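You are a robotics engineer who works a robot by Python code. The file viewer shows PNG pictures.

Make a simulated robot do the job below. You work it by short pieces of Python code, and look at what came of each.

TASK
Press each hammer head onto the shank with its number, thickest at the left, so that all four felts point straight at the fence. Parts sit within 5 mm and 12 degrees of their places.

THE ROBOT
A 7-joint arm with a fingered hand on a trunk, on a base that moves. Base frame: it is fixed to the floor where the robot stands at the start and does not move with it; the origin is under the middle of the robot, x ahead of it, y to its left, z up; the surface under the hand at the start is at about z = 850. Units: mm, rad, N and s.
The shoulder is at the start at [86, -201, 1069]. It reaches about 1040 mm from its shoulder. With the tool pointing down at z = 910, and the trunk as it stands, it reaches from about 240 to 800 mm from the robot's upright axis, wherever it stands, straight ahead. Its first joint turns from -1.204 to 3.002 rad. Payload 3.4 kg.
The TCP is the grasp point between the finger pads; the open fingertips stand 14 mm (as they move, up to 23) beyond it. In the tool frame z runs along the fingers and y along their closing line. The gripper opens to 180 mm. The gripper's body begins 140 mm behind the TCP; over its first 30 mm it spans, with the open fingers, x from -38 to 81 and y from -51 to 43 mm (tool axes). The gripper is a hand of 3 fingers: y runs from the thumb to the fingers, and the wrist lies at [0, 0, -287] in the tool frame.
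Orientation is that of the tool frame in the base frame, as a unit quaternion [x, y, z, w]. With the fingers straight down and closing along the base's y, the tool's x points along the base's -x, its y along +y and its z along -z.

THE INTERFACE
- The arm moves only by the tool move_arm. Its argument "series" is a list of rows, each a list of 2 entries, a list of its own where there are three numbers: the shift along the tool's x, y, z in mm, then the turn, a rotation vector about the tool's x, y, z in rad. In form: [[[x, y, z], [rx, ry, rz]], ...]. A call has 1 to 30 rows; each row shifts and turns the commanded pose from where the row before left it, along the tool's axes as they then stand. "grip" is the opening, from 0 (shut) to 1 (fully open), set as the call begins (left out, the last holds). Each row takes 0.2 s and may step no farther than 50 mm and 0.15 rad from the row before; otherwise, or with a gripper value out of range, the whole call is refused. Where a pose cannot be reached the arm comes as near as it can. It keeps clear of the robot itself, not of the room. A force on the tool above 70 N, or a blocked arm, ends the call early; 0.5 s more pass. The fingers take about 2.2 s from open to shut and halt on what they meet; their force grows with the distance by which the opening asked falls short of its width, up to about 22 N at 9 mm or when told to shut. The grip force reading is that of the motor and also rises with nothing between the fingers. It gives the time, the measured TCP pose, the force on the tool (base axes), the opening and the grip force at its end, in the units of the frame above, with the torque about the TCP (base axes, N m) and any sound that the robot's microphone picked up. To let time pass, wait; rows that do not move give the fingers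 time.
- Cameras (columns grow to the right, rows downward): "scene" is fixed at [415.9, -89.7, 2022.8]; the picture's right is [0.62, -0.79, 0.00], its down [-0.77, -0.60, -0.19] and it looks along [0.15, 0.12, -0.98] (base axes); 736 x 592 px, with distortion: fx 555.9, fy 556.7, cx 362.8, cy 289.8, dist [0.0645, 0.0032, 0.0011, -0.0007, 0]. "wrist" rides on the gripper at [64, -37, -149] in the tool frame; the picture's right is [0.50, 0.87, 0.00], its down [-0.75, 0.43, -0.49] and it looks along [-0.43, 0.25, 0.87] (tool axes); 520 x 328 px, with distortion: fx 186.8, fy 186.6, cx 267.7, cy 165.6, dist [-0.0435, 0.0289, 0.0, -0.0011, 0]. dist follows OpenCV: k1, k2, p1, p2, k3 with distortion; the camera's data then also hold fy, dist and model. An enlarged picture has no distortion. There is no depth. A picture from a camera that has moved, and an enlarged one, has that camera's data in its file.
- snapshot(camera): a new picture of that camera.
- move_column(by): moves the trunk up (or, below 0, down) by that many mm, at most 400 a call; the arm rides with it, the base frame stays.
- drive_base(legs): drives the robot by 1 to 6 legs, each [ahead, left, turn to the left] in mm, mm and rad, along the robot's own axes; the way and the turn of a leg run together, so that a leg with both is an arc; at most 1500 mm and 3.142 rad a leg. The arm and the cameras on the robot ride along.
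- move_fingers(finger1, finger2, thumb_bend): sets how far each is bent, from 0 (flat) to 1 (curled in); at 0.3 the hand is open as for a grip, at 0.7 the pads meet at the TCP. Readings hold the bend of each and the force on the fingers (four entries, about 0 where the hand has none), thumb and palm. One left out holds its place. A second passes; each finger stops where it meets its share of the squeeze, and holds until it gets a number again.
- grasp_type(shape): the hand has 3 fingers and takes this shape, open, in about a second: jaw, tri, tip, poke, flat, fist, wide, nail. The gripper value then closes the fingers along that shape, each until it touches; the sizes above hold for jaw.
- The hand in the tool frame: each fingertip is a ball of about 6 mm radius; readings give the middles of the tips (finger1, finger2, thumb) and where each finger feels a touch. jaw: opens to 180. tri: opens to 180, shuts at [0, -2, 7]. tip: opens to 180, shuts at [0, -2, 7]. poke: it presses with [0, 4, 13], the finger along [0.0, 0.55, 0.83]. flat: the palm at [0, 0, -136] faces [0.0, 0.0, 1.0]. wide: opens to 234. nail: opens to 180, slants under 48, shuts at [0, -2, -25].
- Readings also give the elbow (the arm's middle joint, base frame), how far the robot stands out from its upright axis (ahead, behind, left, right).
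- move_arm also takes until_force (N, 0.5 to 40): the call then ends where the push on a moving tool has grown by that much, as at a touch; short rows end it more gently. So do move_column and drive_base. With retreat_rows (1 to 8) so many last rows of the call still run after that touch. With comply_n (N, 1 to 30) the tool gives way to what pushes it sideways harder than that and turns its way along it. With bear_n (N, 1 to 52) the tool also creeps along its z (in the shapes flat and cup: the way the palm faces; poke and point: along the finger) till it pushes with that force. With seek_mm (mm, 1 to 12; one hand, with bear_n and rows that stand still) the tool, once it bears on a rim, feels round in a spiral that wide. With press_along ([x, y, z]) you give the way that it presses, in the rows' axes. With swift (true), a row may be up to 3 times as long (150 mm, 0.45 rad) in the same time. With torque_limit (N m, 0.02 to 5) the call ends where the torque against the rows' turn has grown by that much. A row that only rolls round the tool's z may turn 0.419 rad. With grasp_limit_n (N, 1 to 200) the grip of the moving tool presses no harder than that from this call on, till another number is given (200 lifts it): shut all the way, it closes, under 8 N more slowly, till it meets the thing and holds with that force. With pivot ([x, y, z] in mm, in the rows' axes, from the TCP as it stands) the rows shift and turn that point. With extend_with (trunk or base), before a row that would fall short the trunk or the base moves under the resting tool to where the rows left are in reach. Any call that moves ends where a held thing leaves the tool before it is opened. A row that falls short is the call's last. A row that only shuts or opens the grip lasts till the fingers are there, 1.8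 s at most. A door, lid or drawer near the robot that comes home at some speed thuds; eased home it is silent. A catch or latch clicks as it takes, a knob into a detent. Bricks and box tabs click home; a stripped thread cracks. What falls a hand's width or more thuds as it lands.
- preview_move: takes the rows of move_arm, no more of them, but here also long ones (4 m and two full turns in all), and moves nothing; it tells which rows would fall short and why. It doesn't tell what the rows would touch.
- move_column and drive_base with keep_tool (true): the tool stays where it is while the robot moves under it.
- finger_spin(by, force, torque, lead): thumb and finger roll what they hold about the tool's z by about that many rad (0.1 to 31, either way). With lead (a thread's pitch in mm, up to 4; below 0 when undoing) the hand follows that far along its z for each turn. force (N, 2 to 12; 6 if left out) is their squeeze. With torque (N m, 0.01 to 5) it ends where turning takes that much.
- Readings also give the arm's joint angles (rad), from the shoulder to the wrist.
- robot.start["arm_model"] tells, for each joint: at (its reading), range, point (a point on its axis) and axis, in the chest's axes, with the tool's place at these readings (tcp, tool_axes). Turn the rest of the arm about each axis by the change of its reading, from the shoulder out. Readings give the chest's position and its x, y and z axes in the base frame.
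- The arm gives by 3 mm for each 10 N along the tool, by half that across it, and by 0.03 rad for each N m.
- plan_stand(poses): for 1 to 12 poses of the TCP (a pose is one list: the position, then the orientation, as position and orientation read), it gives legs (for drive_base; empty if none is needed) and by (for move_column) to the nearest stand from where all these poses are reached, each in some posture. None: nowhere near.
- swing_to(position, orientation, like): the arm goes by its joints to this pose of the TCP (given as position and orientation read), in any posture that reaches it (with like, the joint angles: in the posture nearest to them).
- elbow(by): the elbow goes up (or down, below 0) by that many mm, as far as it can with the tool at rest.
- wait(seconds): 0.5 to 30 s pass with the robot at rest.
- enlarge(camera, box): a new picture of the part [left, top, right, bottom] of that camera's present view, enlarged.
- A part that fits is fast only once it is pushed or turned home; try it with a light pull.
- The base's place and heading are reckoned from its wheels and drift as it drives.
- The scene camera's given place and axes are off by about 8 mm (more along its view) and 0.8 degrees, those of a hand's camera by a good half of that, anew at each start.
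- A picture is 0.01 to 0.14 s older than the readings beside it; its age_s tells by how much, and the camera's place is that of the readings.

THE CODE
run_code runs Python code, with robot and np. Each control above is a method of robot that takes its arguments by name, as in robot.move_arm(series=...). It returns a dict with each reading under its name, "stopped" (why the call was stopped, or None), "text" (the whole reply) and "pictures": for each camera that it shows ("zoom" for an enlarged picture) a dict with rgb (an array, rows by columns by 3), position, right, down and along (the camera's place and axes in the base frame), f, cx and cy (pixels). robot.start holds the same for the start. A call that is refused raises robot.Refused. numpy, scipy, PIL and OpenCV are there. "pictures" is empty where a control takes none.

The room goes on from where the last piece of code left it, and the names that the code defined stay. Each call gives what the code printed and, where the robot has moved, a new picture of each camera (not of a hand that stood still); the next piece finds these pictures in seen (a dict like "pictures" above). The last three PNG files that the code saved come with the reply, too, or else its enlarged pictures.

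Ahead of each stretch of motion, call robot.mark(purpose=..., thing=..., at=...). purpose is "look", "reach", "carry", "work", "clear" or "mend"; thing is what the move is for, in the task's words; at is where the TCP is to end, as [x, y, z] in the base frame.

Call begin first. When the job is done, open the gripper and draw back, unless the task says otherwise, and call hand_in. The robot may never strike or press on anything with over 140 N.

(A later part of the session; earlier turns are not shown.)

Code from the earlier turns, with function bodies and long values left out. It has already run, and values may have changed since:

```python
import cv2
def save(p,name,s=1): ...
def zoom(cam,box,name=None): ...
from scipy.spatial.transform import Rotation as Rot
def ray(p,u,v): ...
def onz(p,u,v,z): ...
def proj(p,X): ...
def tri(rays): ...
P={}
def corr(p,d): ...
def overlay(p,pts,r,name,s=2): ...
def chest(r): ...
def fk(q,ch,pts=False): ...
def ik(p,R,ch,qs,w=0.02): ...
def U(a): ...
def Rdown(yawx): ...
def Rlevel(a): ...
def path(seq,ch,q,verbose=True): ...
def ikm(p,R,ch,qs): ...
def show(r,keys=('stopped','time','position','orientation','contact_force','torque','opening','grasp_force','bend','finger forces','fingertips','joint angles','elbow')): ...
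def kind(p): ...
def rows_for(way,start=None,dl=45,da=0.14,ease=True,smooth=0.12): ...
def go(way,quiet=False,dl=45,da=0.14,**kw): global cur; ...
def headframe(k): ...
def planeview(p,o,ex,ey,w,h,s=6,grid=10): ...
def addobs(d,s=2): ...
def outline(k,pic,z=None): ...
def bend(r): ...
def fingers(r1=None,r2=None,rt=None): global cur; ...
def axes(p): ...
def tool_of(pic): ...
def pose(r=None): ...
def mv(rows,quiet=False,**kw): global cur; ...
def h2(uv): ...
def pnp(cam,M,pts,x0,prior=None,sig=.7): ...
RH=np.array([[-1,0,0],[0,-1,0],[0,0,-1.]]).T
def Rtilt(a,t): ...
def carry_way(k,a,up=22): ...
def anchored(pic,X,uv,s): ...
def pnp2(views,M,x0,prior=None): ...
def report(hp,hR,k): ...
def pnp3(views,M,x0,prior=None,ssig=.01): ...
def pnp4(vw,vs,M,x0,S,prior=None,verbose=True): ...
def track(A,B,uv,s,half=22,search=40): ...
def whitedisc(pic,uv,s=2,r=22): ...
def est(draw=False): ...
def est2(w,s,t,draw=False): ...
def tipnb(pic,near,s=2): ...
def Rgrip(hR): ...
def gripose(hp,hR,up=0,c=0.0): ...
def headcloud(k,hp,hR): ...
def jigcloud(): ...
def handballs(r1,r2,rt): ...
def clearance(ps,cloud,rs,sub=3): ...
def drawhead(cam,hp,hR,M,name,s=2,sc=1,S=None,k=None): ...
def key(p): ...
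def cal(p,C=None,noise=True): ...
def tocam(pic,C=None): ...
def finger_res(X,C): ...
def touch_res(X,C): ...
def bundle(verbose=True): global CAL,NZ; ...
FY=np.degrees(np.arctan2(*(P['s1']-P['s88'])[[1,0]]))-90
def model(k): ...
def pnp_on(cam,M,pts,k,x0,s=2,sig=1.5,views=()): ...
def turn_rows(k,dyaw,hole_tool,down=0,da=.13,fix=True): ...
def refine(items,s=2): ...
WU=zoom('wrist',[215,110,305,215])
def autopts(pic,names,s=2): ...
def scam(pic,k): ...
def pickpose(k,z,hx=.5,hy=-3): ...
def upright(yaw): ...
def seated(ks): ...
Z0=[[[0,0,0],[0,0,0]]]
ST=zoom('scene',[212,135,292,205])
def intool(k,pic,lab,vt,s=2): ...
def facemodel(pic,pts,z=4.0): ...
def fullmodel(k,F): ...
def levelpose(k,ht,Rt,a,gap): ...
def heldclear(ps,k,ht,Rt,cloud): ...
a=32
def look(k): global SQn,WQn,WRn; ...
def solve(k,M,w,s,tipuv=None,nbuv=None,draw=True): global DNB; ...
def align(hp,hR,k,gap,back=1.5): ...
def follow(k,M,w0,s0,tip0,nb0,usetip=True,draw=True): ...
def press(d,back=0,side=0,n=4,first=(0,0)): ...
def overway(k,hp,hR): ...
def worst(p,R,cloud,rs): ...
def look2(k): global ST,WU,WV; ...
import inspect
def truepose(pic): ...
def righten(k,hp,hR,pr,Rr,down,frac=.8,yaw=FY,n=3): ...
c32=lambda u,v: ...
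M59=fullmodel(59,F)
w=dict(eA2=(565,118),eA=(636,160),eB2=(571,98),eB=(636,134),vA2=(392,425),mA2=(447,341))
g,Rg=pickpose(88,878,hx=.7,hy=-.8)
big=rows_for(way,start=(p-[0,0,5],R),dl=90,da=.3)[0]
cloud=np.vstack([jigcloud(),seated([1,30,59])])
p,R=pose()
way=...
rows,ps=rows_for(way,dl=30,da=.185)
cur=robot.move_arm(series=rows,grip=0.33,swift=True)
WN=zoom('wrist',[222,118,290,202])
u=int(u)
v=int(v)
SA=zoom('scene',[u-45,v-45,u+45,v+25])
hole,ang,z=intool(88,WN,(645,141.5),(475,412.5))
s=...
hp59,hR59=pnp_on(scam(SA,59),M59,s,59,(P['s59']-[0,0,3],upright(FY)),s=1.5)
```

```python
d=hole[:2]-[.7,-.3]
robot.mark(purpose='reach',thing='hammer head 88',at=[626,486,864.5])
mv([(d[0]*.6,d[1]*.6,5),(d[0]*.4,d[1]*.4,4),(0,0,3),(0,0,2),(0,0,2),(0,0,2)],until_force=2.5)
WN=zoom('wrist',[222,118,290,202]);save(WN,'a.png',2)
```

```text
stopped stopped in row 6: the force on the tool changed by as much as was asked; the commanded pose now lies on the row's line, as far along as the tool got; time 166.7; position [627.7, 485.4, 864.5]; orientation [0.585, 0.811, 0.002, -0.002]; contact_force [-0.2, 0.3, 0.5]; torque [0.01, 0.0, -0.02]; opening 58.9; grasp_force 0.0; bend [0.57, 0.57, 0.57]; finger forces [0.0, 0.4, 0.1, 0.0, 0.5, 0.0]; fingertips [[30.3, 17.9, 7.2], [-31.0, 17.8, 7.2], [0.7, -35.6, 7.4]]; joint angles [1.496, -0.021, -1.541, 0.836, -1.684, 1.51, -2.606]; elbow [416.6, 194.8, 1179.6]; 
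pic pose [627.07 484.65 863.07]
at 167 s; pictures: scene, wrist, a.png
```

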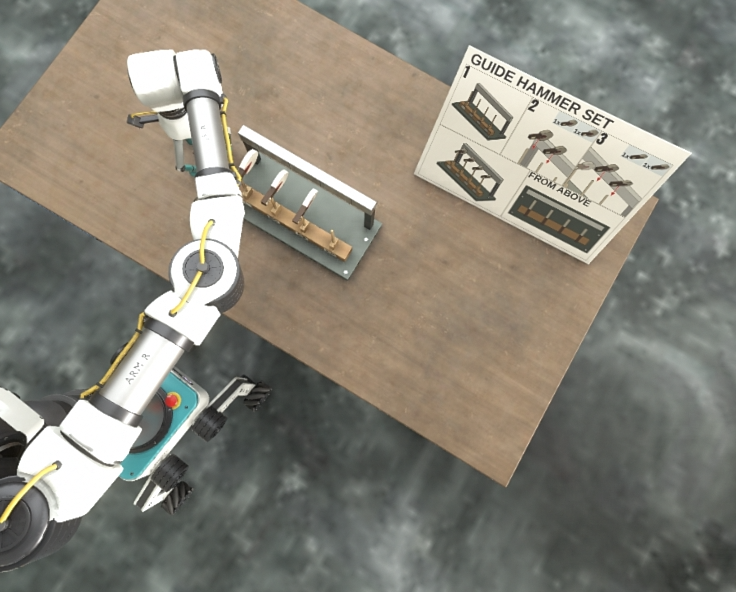

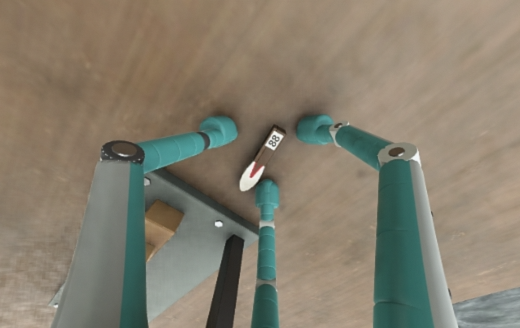

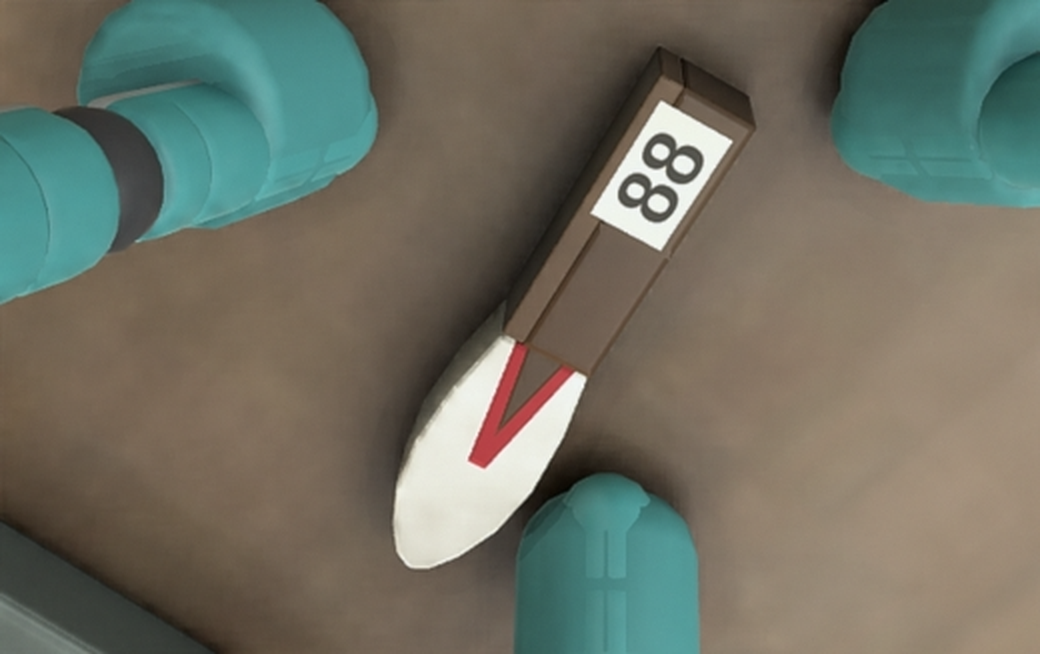

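```python
pts=dict(lA=(661,100),lB=(732,140),lC=(661,251),lD=(591,213),vA=(468,461),vB=(485,468),tri=(498,432),rA=(515,343),rB=(575,371))
F=facemodel(WN,pts,z=3.7);M88=fullmodel(88,F);print({k:v.round(1).tolist() for k,v in F.items()})
fingers(28.5,30.5,15.5)
fingers(17,19.8,5.3)
print([l for l in cur['text'].splitlines() if 'touch' in l])
WN=zoom('wrist',[222,118,290,202]);save(WN,'a.png',2)
```

```text
len 43.408605123287856 hole in tool [ 1.73 -0.44  3.7 ] angle 0.34608175999896695
{'lA': [-19.7, 4.5, 5.1], 'lB': [-19.7, -4.4, 5.1], 'lC': [-4.7, -4.6, 5.1], 'lD': [-4.7, 4.5, 5.1], 'vA': [31.3, 1.1, 5.1], 'vB': [31.1, -1.1, 5.1], 'tri': [25.7, -0.1, 5.1], 'rA': [13.9, 3.9, 5.1], 'rB': [13.7, -3.9, 5.1]}
r [28.62 31.39 18.1 ] z [6.3 6.5 7. ]
stopped None; position [627.8, 485.4, 864.6]; contact_force [-0.2, 0.4, 0.5]; grasp_force 0.0; bend [0.6, 0.59, 0.65]; finger forces [0.0, 0.0, 0.1, 0.1, 0.0, 0.0]; fingertips [[24.9, 14.1, 6.3], [-27.3, 15.5, 6.5], [0.2, -18.1, 7.0]]; 
r [18.64 18.56  9.9 ] z [6.6 6.7 7.2]
stopped None; position [627.4, 485.2, 864.6]; contact_force [-0.3, 0.3, 0.5]; grasp_force 11.0; bend [0.65, 0.64, 0.69]; finger forces [6.5, 4.9, 0.1, 0.0, 10.9, 0.0]; fingertips [[15.4, 10.5, 6.6], [-16.0, 9.4, 6.7], [0.2, -9.9, 7.2]]; 
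['touch: [[16.0, 8.2, 11.3], [-17.9, 7.2, 8.5], [0.0, -4.8, 7.2]]']
at 169 s; pictures: scene, wrist, a.png
```

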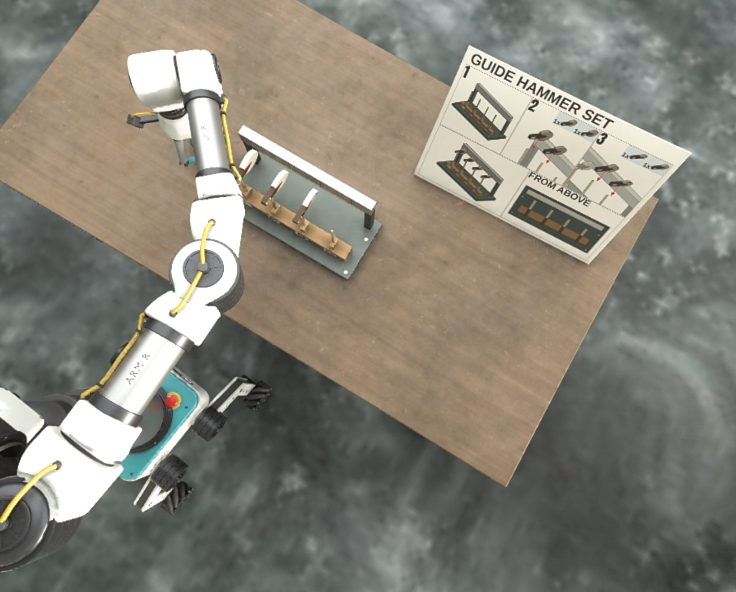

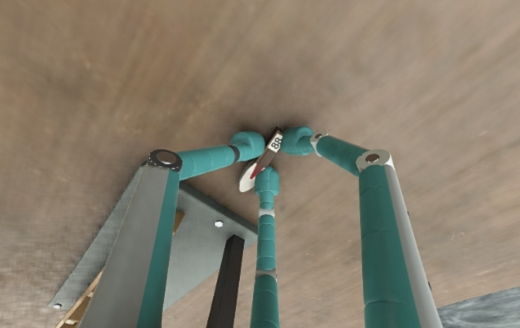

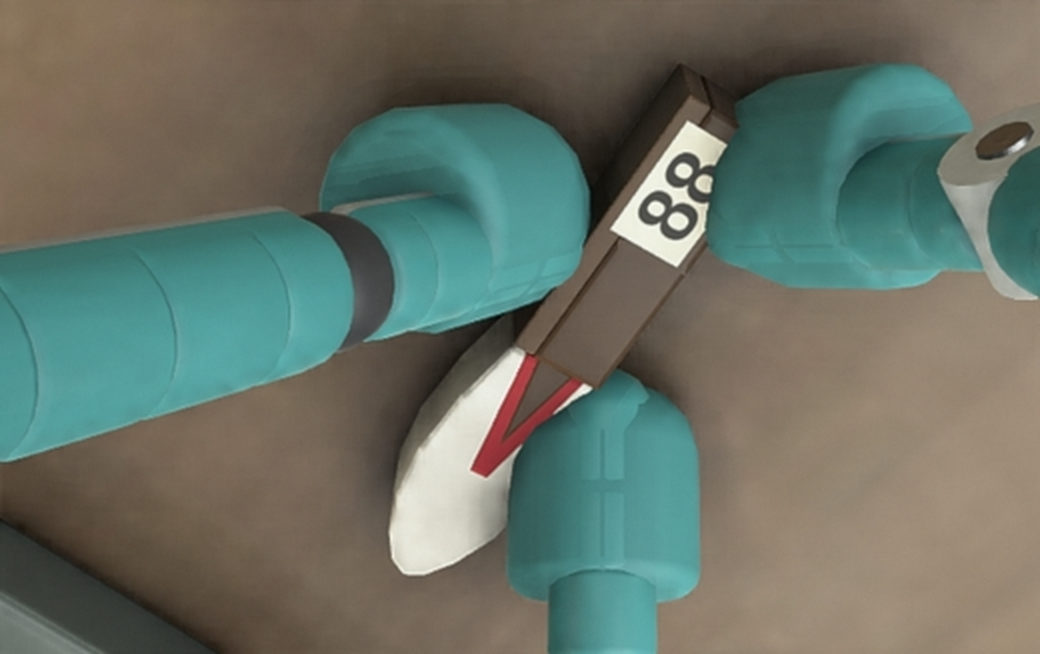

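```python
pts=dict(lA=(687,120),lC=(678,268),lD=(611,229),vA=(470,469),vB=(486,477),tri=(503,440),rA=(527,352),rB=(585,383))
ht,Rt=pnp(tocam(WN),M88,pts,(np.array([0,0,8.8]),RH),prior=lambda p,R:np.r_[(p[2]-8.9)/.7,Rot.from_matrix(R@RH.T).as_rotvec()[:2]/np.radians(2.5)])
Rt2=Rot.from_rotvec([0,0,np.radians(2)]).as_matrix()@Rt
pl,Rl=levelpose(88,ht,Rt2,a=32,gap=12);print(pl,Rl.round(2))
p,R=pose();yw=np.degrees(np.arctan2(R[1,0],R[0,0]));print(p,yw)
way=[(p+[-1,1,28],Rdown(466)),(np.array([598,482,965.]),Rdown(435)),(np.array([572,425,1050.]),Rdown(385)),(np.array([575,300,1066.]),Rdown(330)@Rot.from_rotvec([np.radians(4),0,0]).as_matrix()),(np.array([592,190,1066.]),Rtilt(36,30)),(np.array([609,130,1050.]),Rtilt(32,72)),(pl+[0,0,14]-3*U(a),Rl),(pl,Rl)]
rows,ps=rows_for(way,da=.143)
print(len(rows));print(robot.preview_move(series=rows[:30])['text'])
cloud=np.vstack([jigcloud(),seated([1,30,59])])
print(clearance(ps,cloud,(19,19,9)));print(heldclear(ps,88,ht,Rt,cloud))
```

```text
pos [1.03 1.95 8.87] +- [0.32 0.23 0.65] rot deg [ 1.45 -1.02  3.78] +- [1.66 0.62 0.23] rms 0.54
[ 623.93  127.36 1011.66] [[ 0.51  0.03  0.86]
 [-0.85 -0.1   0.51]
 [ 0.1  -0.99 -0.02]]
[626.77 484.36 863.15] 108.46942673900149
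30
every row is in reach
fingertips at the last pose, as now bent (base frame): [[638.0, 118.0, 1006.0], [621.0, 145.0, 1003.0], [630.0, 133.0, 1024.0]]
[43, 39, 39, 47, 63, 77, 85, 81, 78, 76, 73, 67, 57, 52, 52, 54, 57, 56, 56, 53, 53, 54, 54, 52, 47, 43, 38, 32, 21, 12]
[102, 87, 85, 90, 96, 94, 92, 91, 89, 88, 85, 76, 65, 56, 54, 56, 60, 56, 58, 56, 55, 56, 57, 56, 53, 50, 46, 40, 28, 12]
at 169 s; pictures: scene, wrist
```

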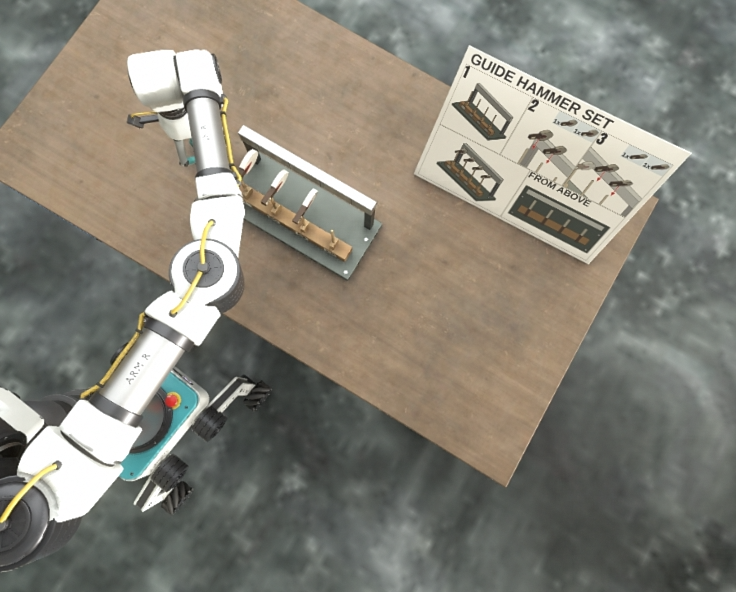

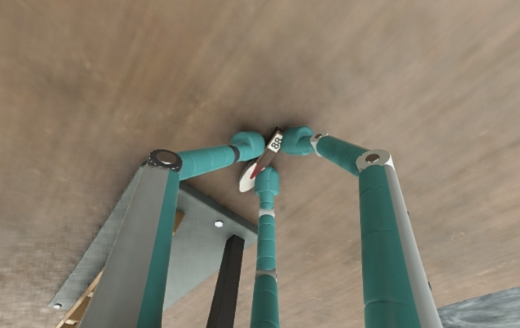

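```python
print(max(np.linalg.norm(r[1]) for r in rows),max(np.linalg.norm(r[0]) for r in rows))
robot.mark(purpose='carry',thing='hammer head 88',at=pl.round().tolist())
cur=robot.move_arm(series=rows);show(cur);print(pose()[0]-pl,np.degrees(Rot.from_matrix(pose()[1]@Rl.T).as_rotvec()))
look(88)
```

```text
0.14421599465847496 29.442092945733005
stopped None; time 176.4; position [624.1, 126.6, 1014.8]; orientation [0.642, -0.32, 0.374, -0.589]; contact_force [0.3, 0.0, 0.1]; torque [0.0, 0.01, -0.02]; opening 8.4; grasp_force 10.8; bend [0.66, 0.64, 0.69]; finger forces [6.5, 4.9, 0.0, 0.0, 11.1, 0.1]; fingertips [[14.2, 9.8, 5.9], [-17.8, 10.0, 6.3], [0.2, -9.9, 7.2]]; joint angles [0.981, 1.391, -1.405, 1.902, -1.801, -0.37, -0.145]; elbow [119.6, -213.2, 1171.8]; 
[1.03 0.44 3.44] [-0.1   0.02  0.09]
at 176 s; pictures: scene, wrist, a.png, b.png, c.png
```

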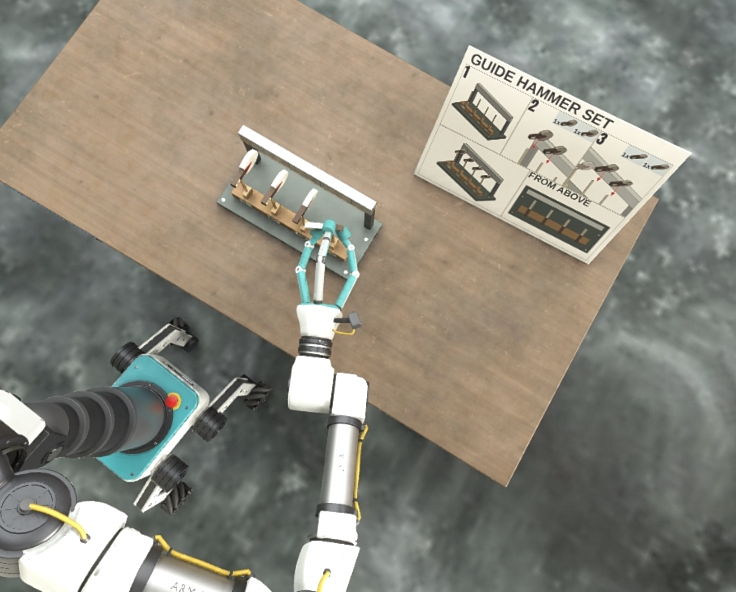

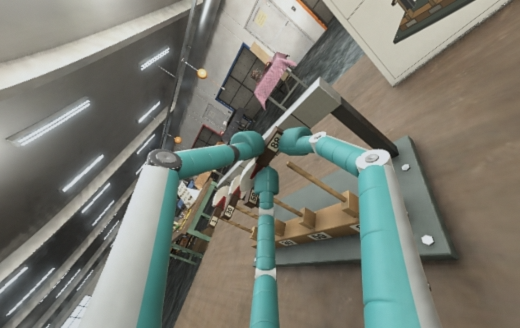

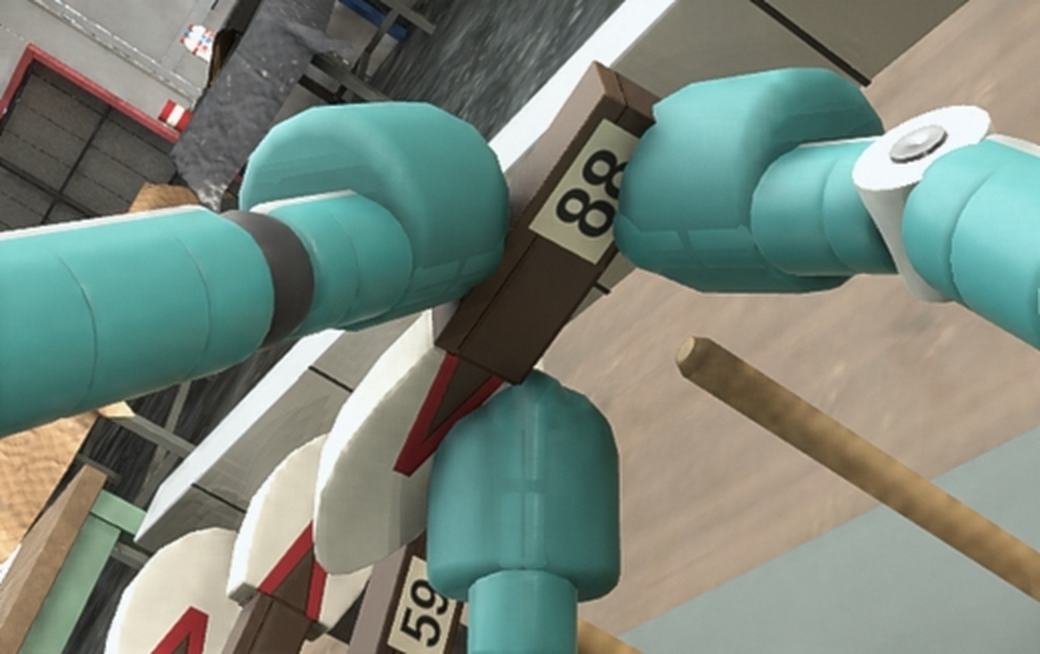

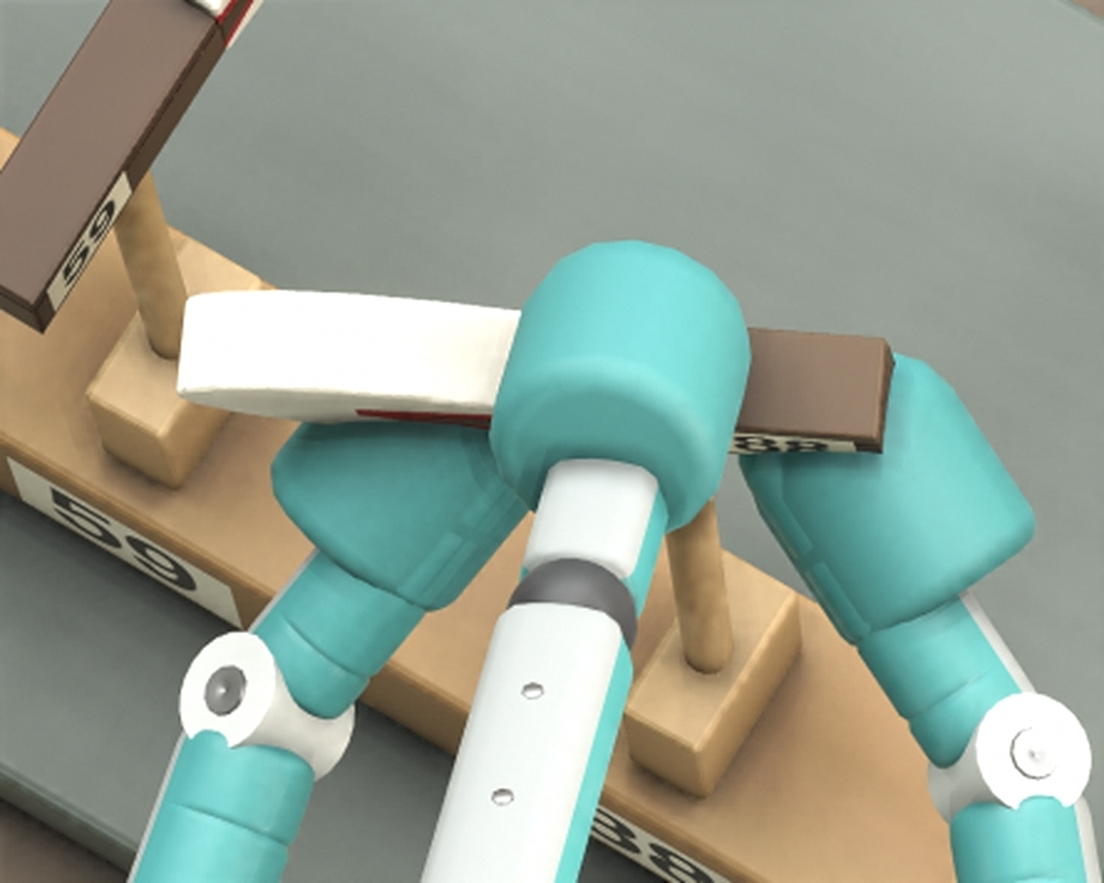

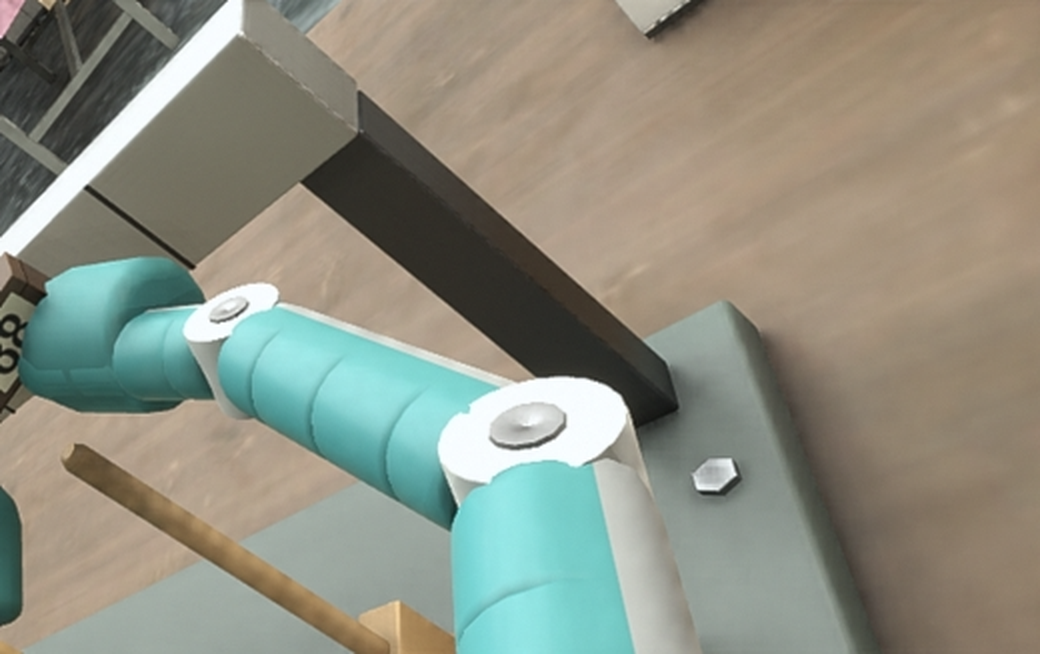

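```python
src=inspect.getsource(solve).replace("88:None","88:'m88bot'");exec(src)
w0=dict(lA=(604,118),lC=(594,266),lD=(527,227),vA=(394,469),vB=(408,476),tri=(424,441),rA=(447,352),rB=(503,381),eA=(606,94),eA2=(595,60))
s0=dict(eA=(881,438),eA2=(887,339),vA=(356,409),vB=(358,415),lA=(854,438))
nb0=(192,267)
hp,hR=solve(88,M88,w0,s0,(686,350),nb0);REF=dict(W=WQn,S=SQn,R=WRn);print(DNB)
im=cv2.resize(WQn['rgb'][150:210,315:385].astype(np.uint8),None,fx=12,fy=12,interpolation=cv2.INTER_CUBIC);cv2.circle(im,(int(((686+.5)/2-315)*12),int(((350+.5)/2-150)*12)),4,(255,0,0),-1);save(im,'c.png')
```

```text
anchor shift [-0.64  0.32 -0.33]
anchor shift [-0.24 -0.05 -0.55]
pos [ 631.63  130.7  1014.18] +- [0.11 0.12 0.17] rot +- [0.7  0.97 0.34] scale [0.4 0.2] slide -2.7 rms 0.6
[('lA', [-0.1, 0.4]), ('lC', [0.1, -0.6]), ('lD', [0.4, 0.9]), ('vA', [-1.1, -0.0]), ('vB', [0.3, 0.3]), ('tri', [-0.4, -0.3]), ('rA', [-0.2, 0.7]), ('rB', [0.3, 0.5]), ('eA', [-0.3, -0.5]), ('eA2', [-0.3, 0.8]), ('eA', [-0.6, -0.8]), ('eA2', [0.9, -0.1]), ('vA', [0.6, -0.0]), ('vB', [1.0, -0.4]), ('lA', [1.4, 0.6])]
mouth: forward -0.13, to tail 0.15, above tip 16.60; lean forward -3.6, to tail -2.8; yaw 122.4
[-0.4   0.38  0.22]
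at 176 s; pictures: a.png, b.png, c.png
```

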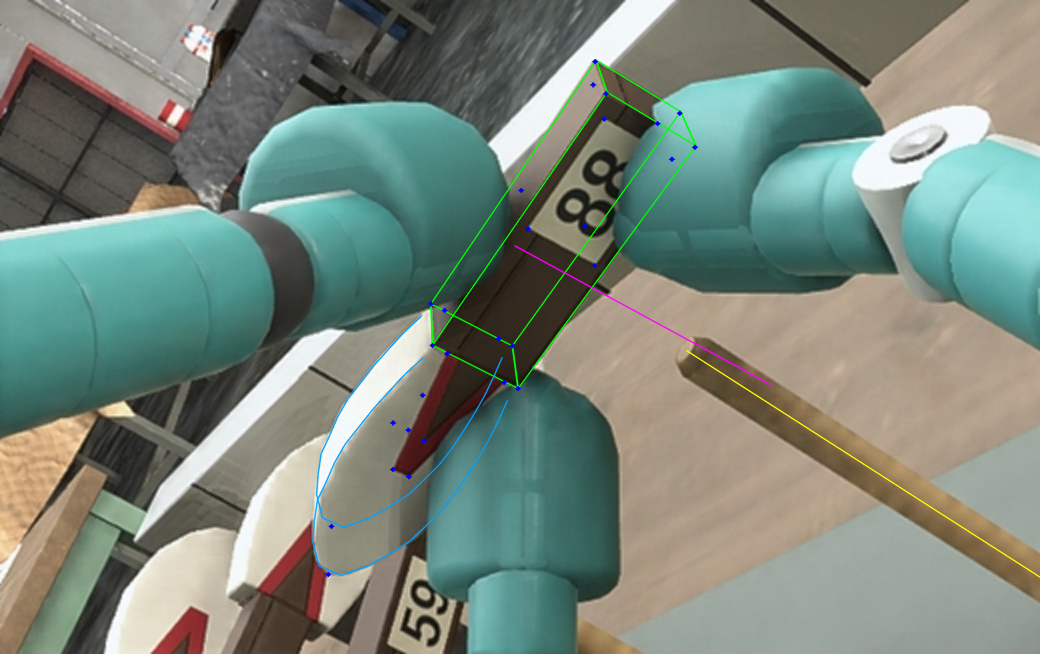

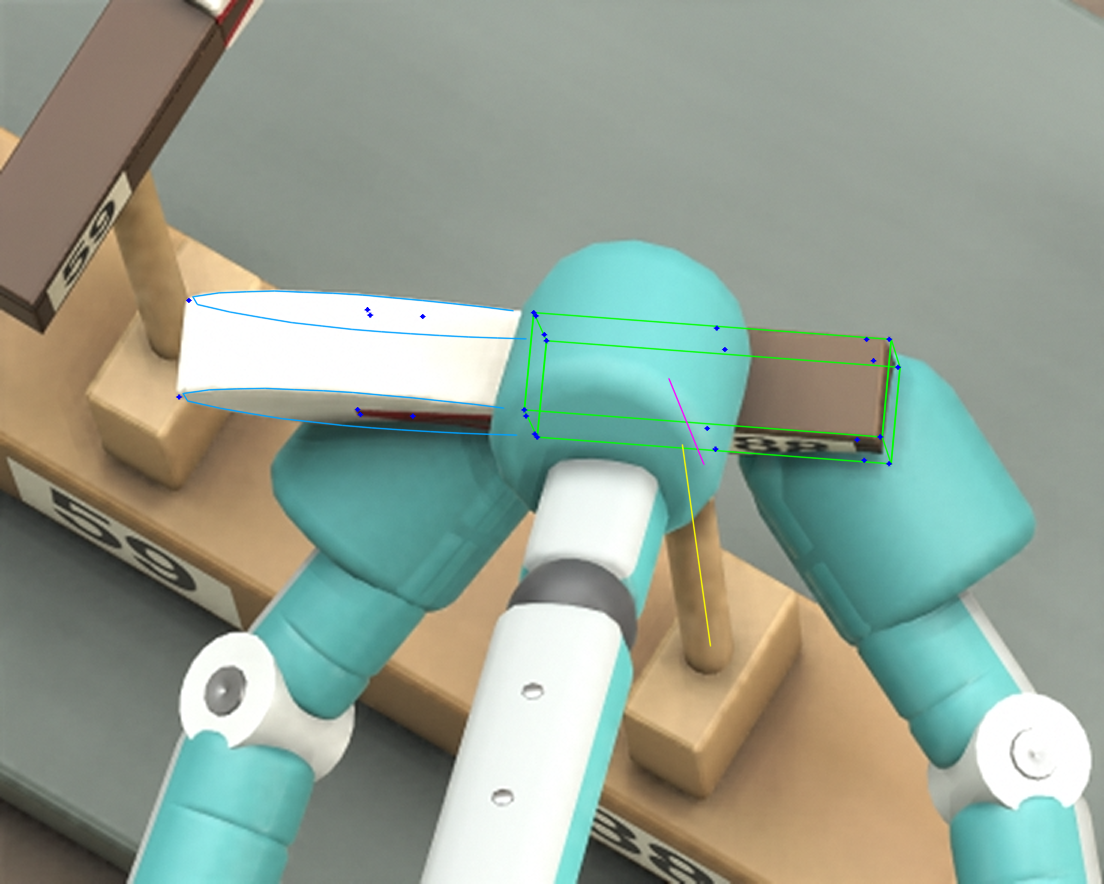

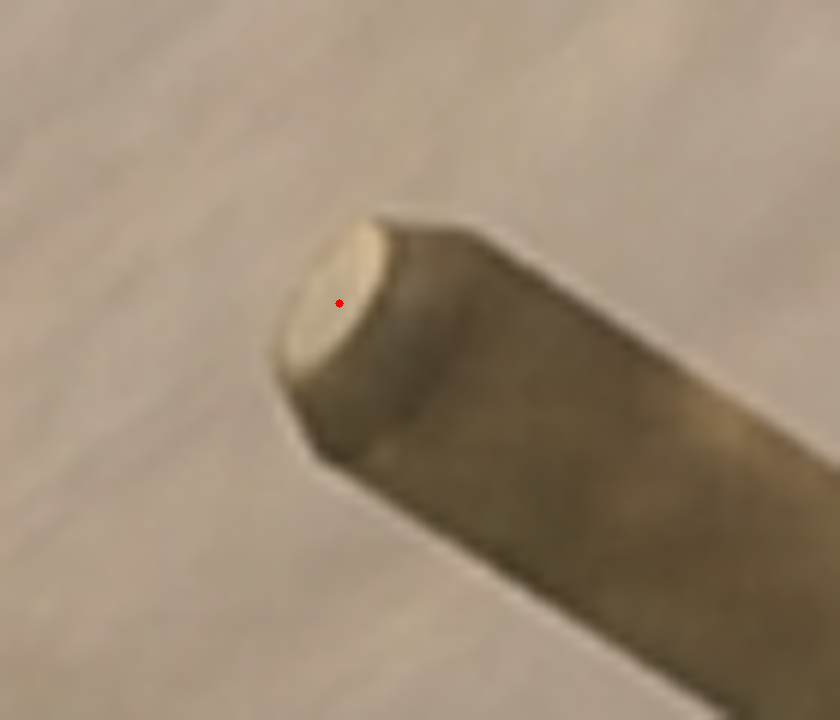

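```python
w=align(hp,hR,88,3.5,back=2.8);print(w[0]-pose()[0])
go([w],dl=5,da=.05)
look(88)
print(track(REF['W'],WQn,(686,350),2,16,110),track(REF['R'],WRn,nb0,2,12,90));s1=follow(88,M88,w0,s0,None,None)[1]
```

```text
[  0.29  -0.05 -12.94]
stopped None; time 177.5; position [624.3, 128.0, 1004.1]; orientation [0.639, -0.335, 0.358, -0.593]; contact_force [0.2, 0.8, -0.7]; torque [-0.03, -0.01, 0.0]; opening 8.4; grasp_force 11.2; bend [0.66, 0.64, 0.69]; finger forces [6.4, 4.7, 0.1, 0.0, 11.0, 0.1]; fingertips [[14.2, 9.8, 5.9], [-17.8, 10.0, 6.3], [0.2, -9.9, 7.2]]; joint angles [0.972, 1.381, -1.414, 1.888, -1.815, -0.37, -0.096]; elbow [121.0, -215.7, 1164.0]; 
rows 3 err [-0.91 -0.55  1.4 ] [-0.25 -0.21 -0.13]
((765, 324), 0.78) ((148, 224), 0.85)
{'lA': ((604, 118), 1.0), 'lC': ((594, 265), 0.91), 'lD': ((527, 227), 1.0), 'vA': ((394, 469), 1.0), 'vB': ((408, 476), 1.0), 'tri': ((424, 441), 0.99), 'rA': ((447, 353), 0.98), 'rB': ((503, 381), 0.95), 'eA': ((606, 94), 0.99), 'eA2': ((616, 32), 0.81)} {'eA': ((881, 470), 0.99), 'eA2': ((887, 373), 0.9), 'vA': ((360, 436), 0.99), 'vB': ((361, 442), 0.99), 'lA': ((855, 470), 0.99)}
at 178 s; pictures: scene, wrist, a.png, b.png, c.png
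```

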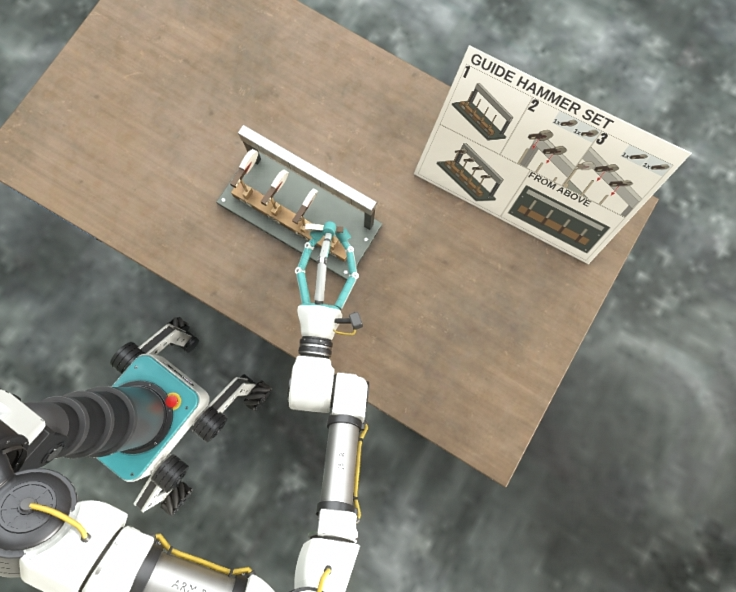

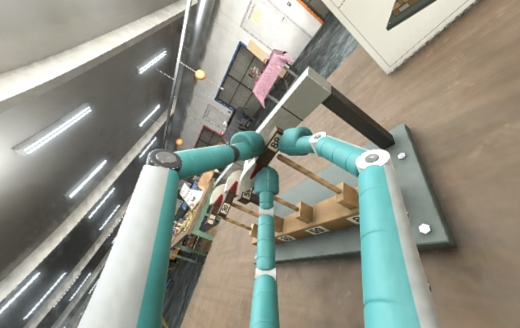

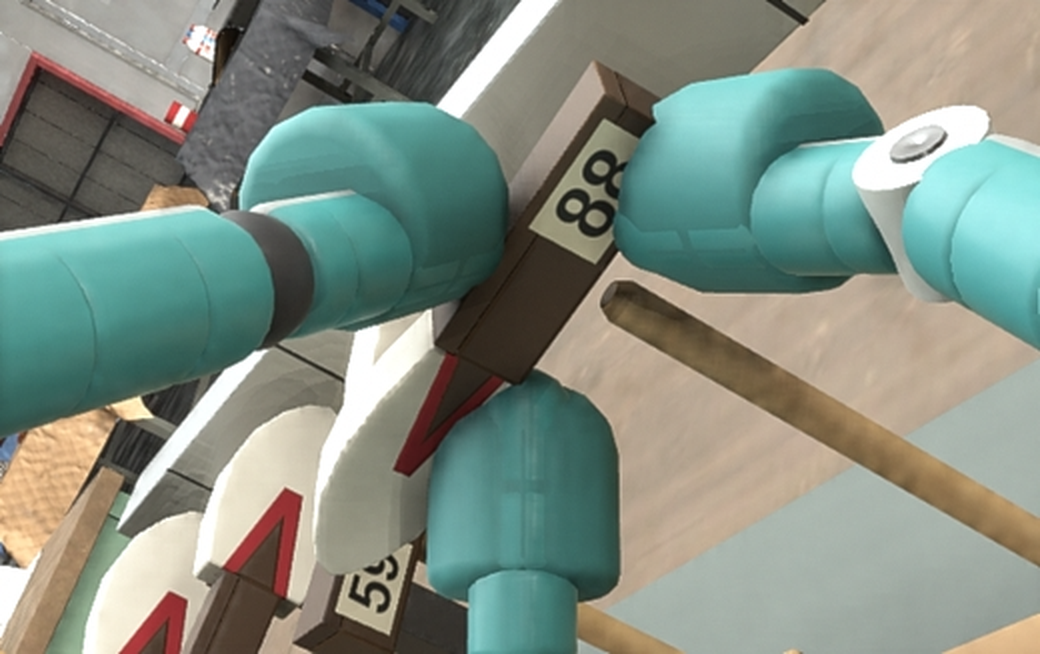

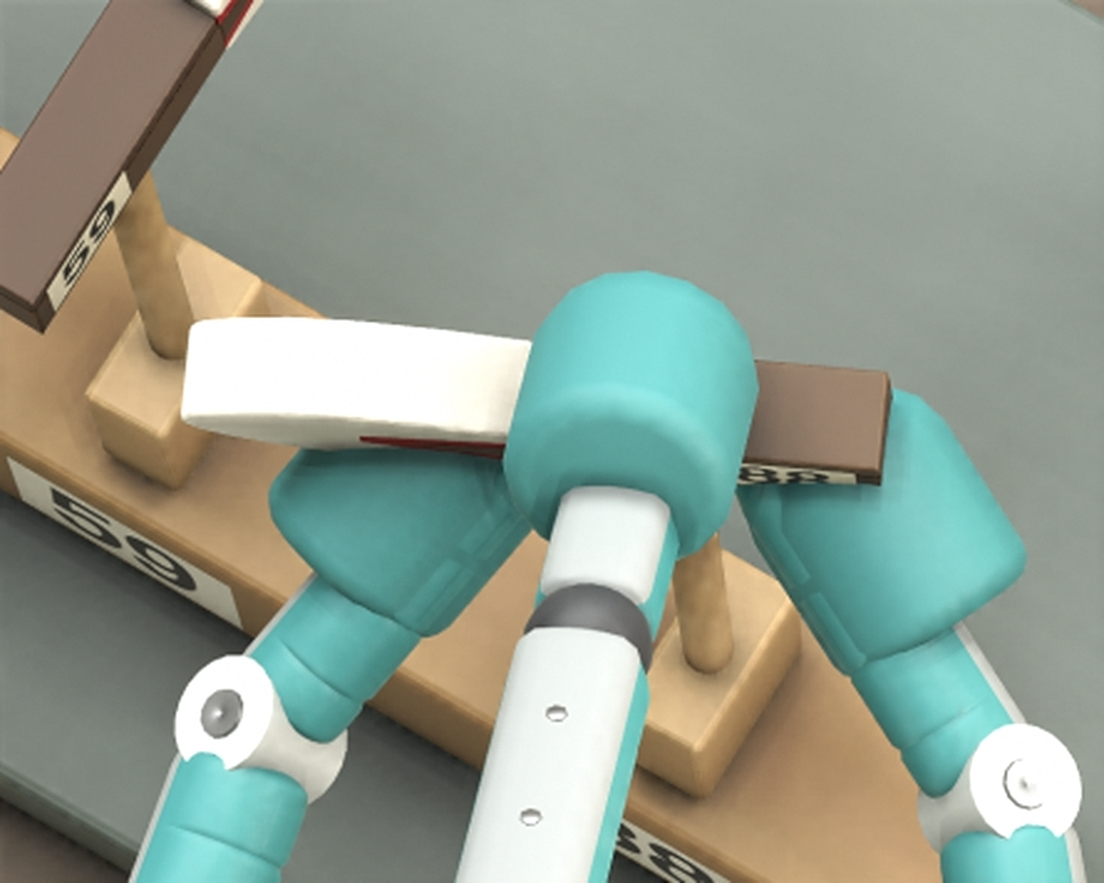

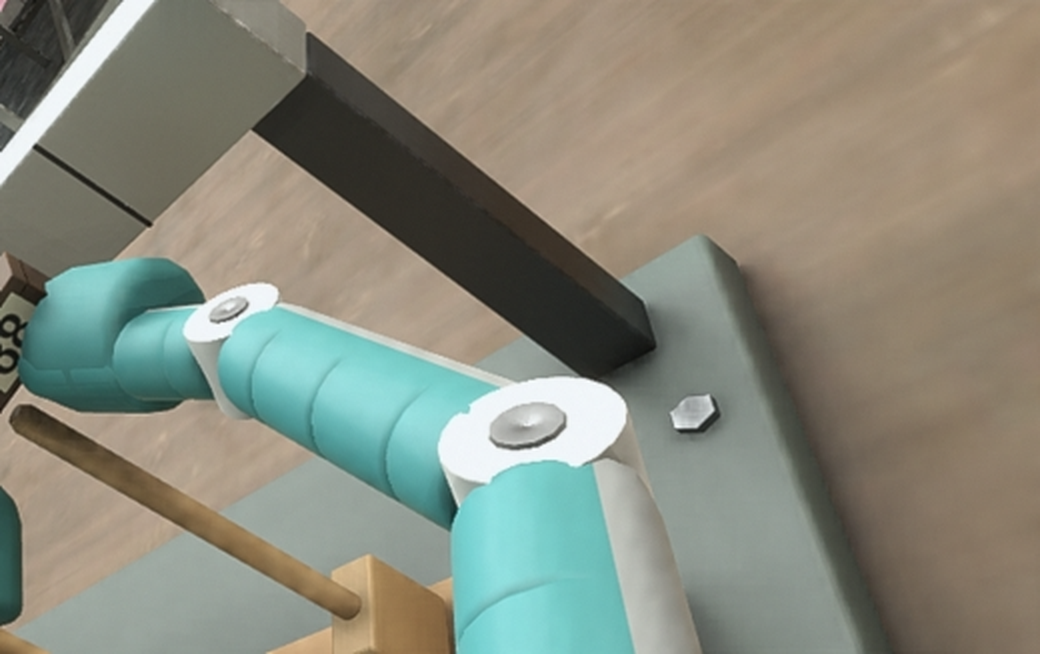

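```python
s1=dict(eA=(881,470),eA2=(888,372),vA=(360,436),vB=(361,442),lA=(855,470))
nb1=(151,225)
hp,hR=solve(88,M88,w0,s1,(609,294),nb1);print(DNB);REF=dict(W=WQn,S=SQn,R=WRn)
im=cv2.resize(WQn['rgb'][120:180,275:345].astype(np.uint8),None,fx=12,fy=12,interpolation=cv2.INTER_CUBIC);cv2.circle(im,(int(((609+.5)/2-275)*12),int(((294+.5)/2-120)*12)),4,(255,0,0),-1);save(im,'c.png')
```

```text
anchor shift [-0.67  0.35 -0.37]
anchor shift [-0.43  0.51 -0.02]
pos [ 631.81  131.34 1001.75] +- [0.11 0.12 0.12] rot +- [0.72 0.99 0.31] scale [0.2 0.6] slide -1.0 rms 0.6
[('lA', [-0.2, 0.5]), ('lC', [0.0, -0.5]), ('lD', [0.3, 1.0]), ('vA', [-1.0, 0.0]), ('vB', [0.3, 0.3]), ('tri', [-0.4, -0.3]), ('rA', [-0.2, 0.8]), ('rB', [0.3, 0.6]), ('eA', [-0.4, -0.3]), ('eA2', [-0.3, 0.9]), ('eA', [0.0, -0.9]), ('eA2', [1.1, -0.1]), ('vA', [0.7, -0.1]), ('vB', [1.1, -0.5]), ('lA', [1.4, 0.4])]
mouth: forward 0.27, to tail -0.55, above tip 4.16; lean forward -2.8, to tail -0.3; yaw 122.5
[-0.24 -0.16 -0.34]
at 178 s; pictures: a.png, b.png, c.png
```

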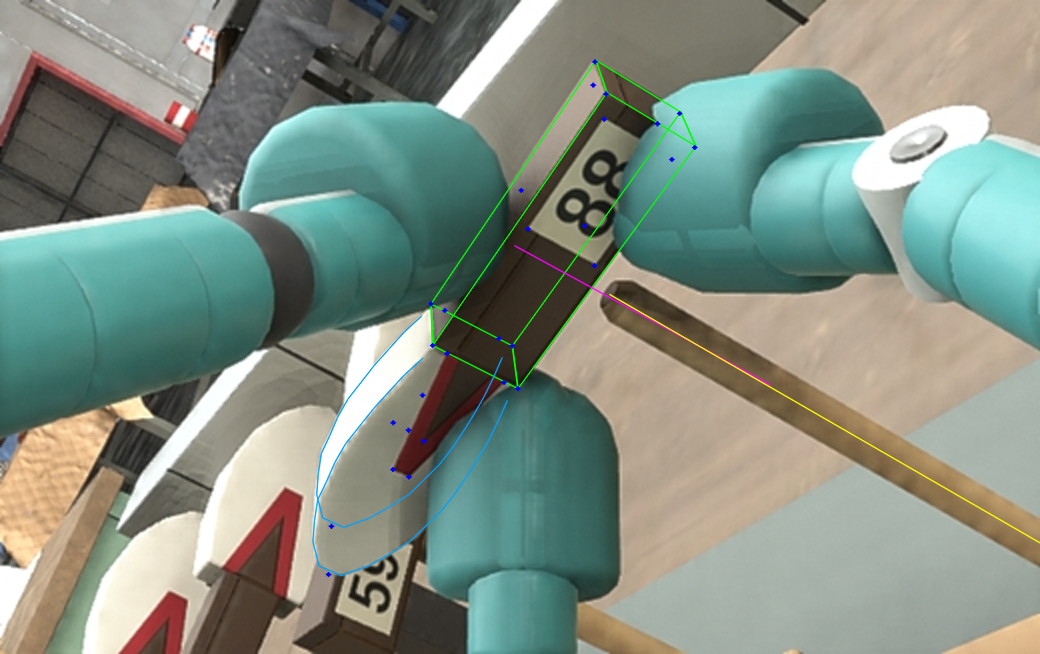

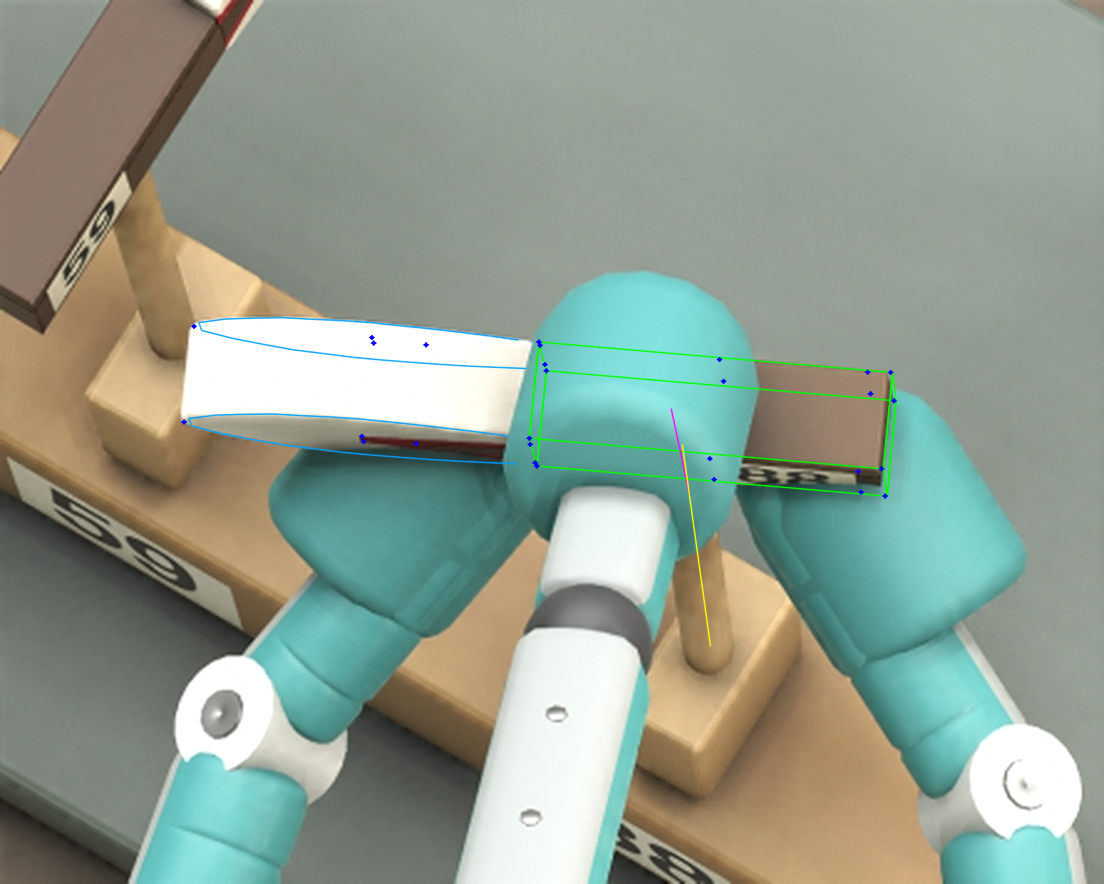

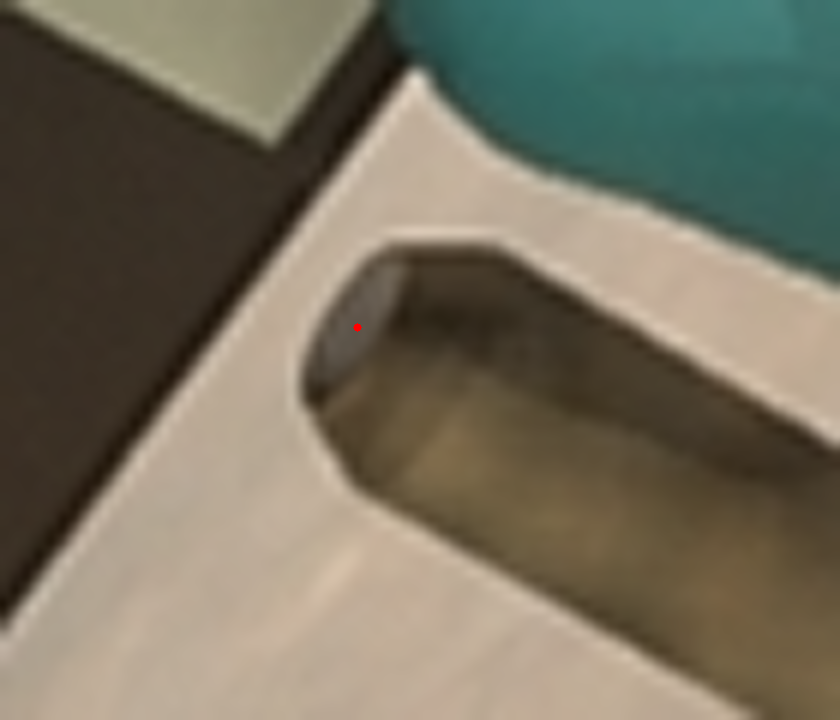

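```python
robot.mark(purpose='work',thing='hammer head 88',at=[624,127,993])
press(12.4,n=6,back=.3,side=.5,first=(.45,.3))
look(88)
```

```text
stopped None; position [625.6, 126.6, 993.3]; grasp_force 11.3; bend [0.66, 0.65, 0.68]; finger forces [4.7, 3.3, 0.0, 0.1, 13.9, 0.0]; fingertips [[14.1, 6.7, 7.2], [-18.3, 8.0, 5.7], [0.2, -12.0, 7.7]]; touch [[16.1, 4.3, 11.6], [-18.0, 3.8, 8.5], [0.9, -8.5, 8.3]]; 
F up 5.2 forward 0.3 to tail 0.1
[]
at 179 s; pictures: scene, wrist, a.png, b.png, c.png
```

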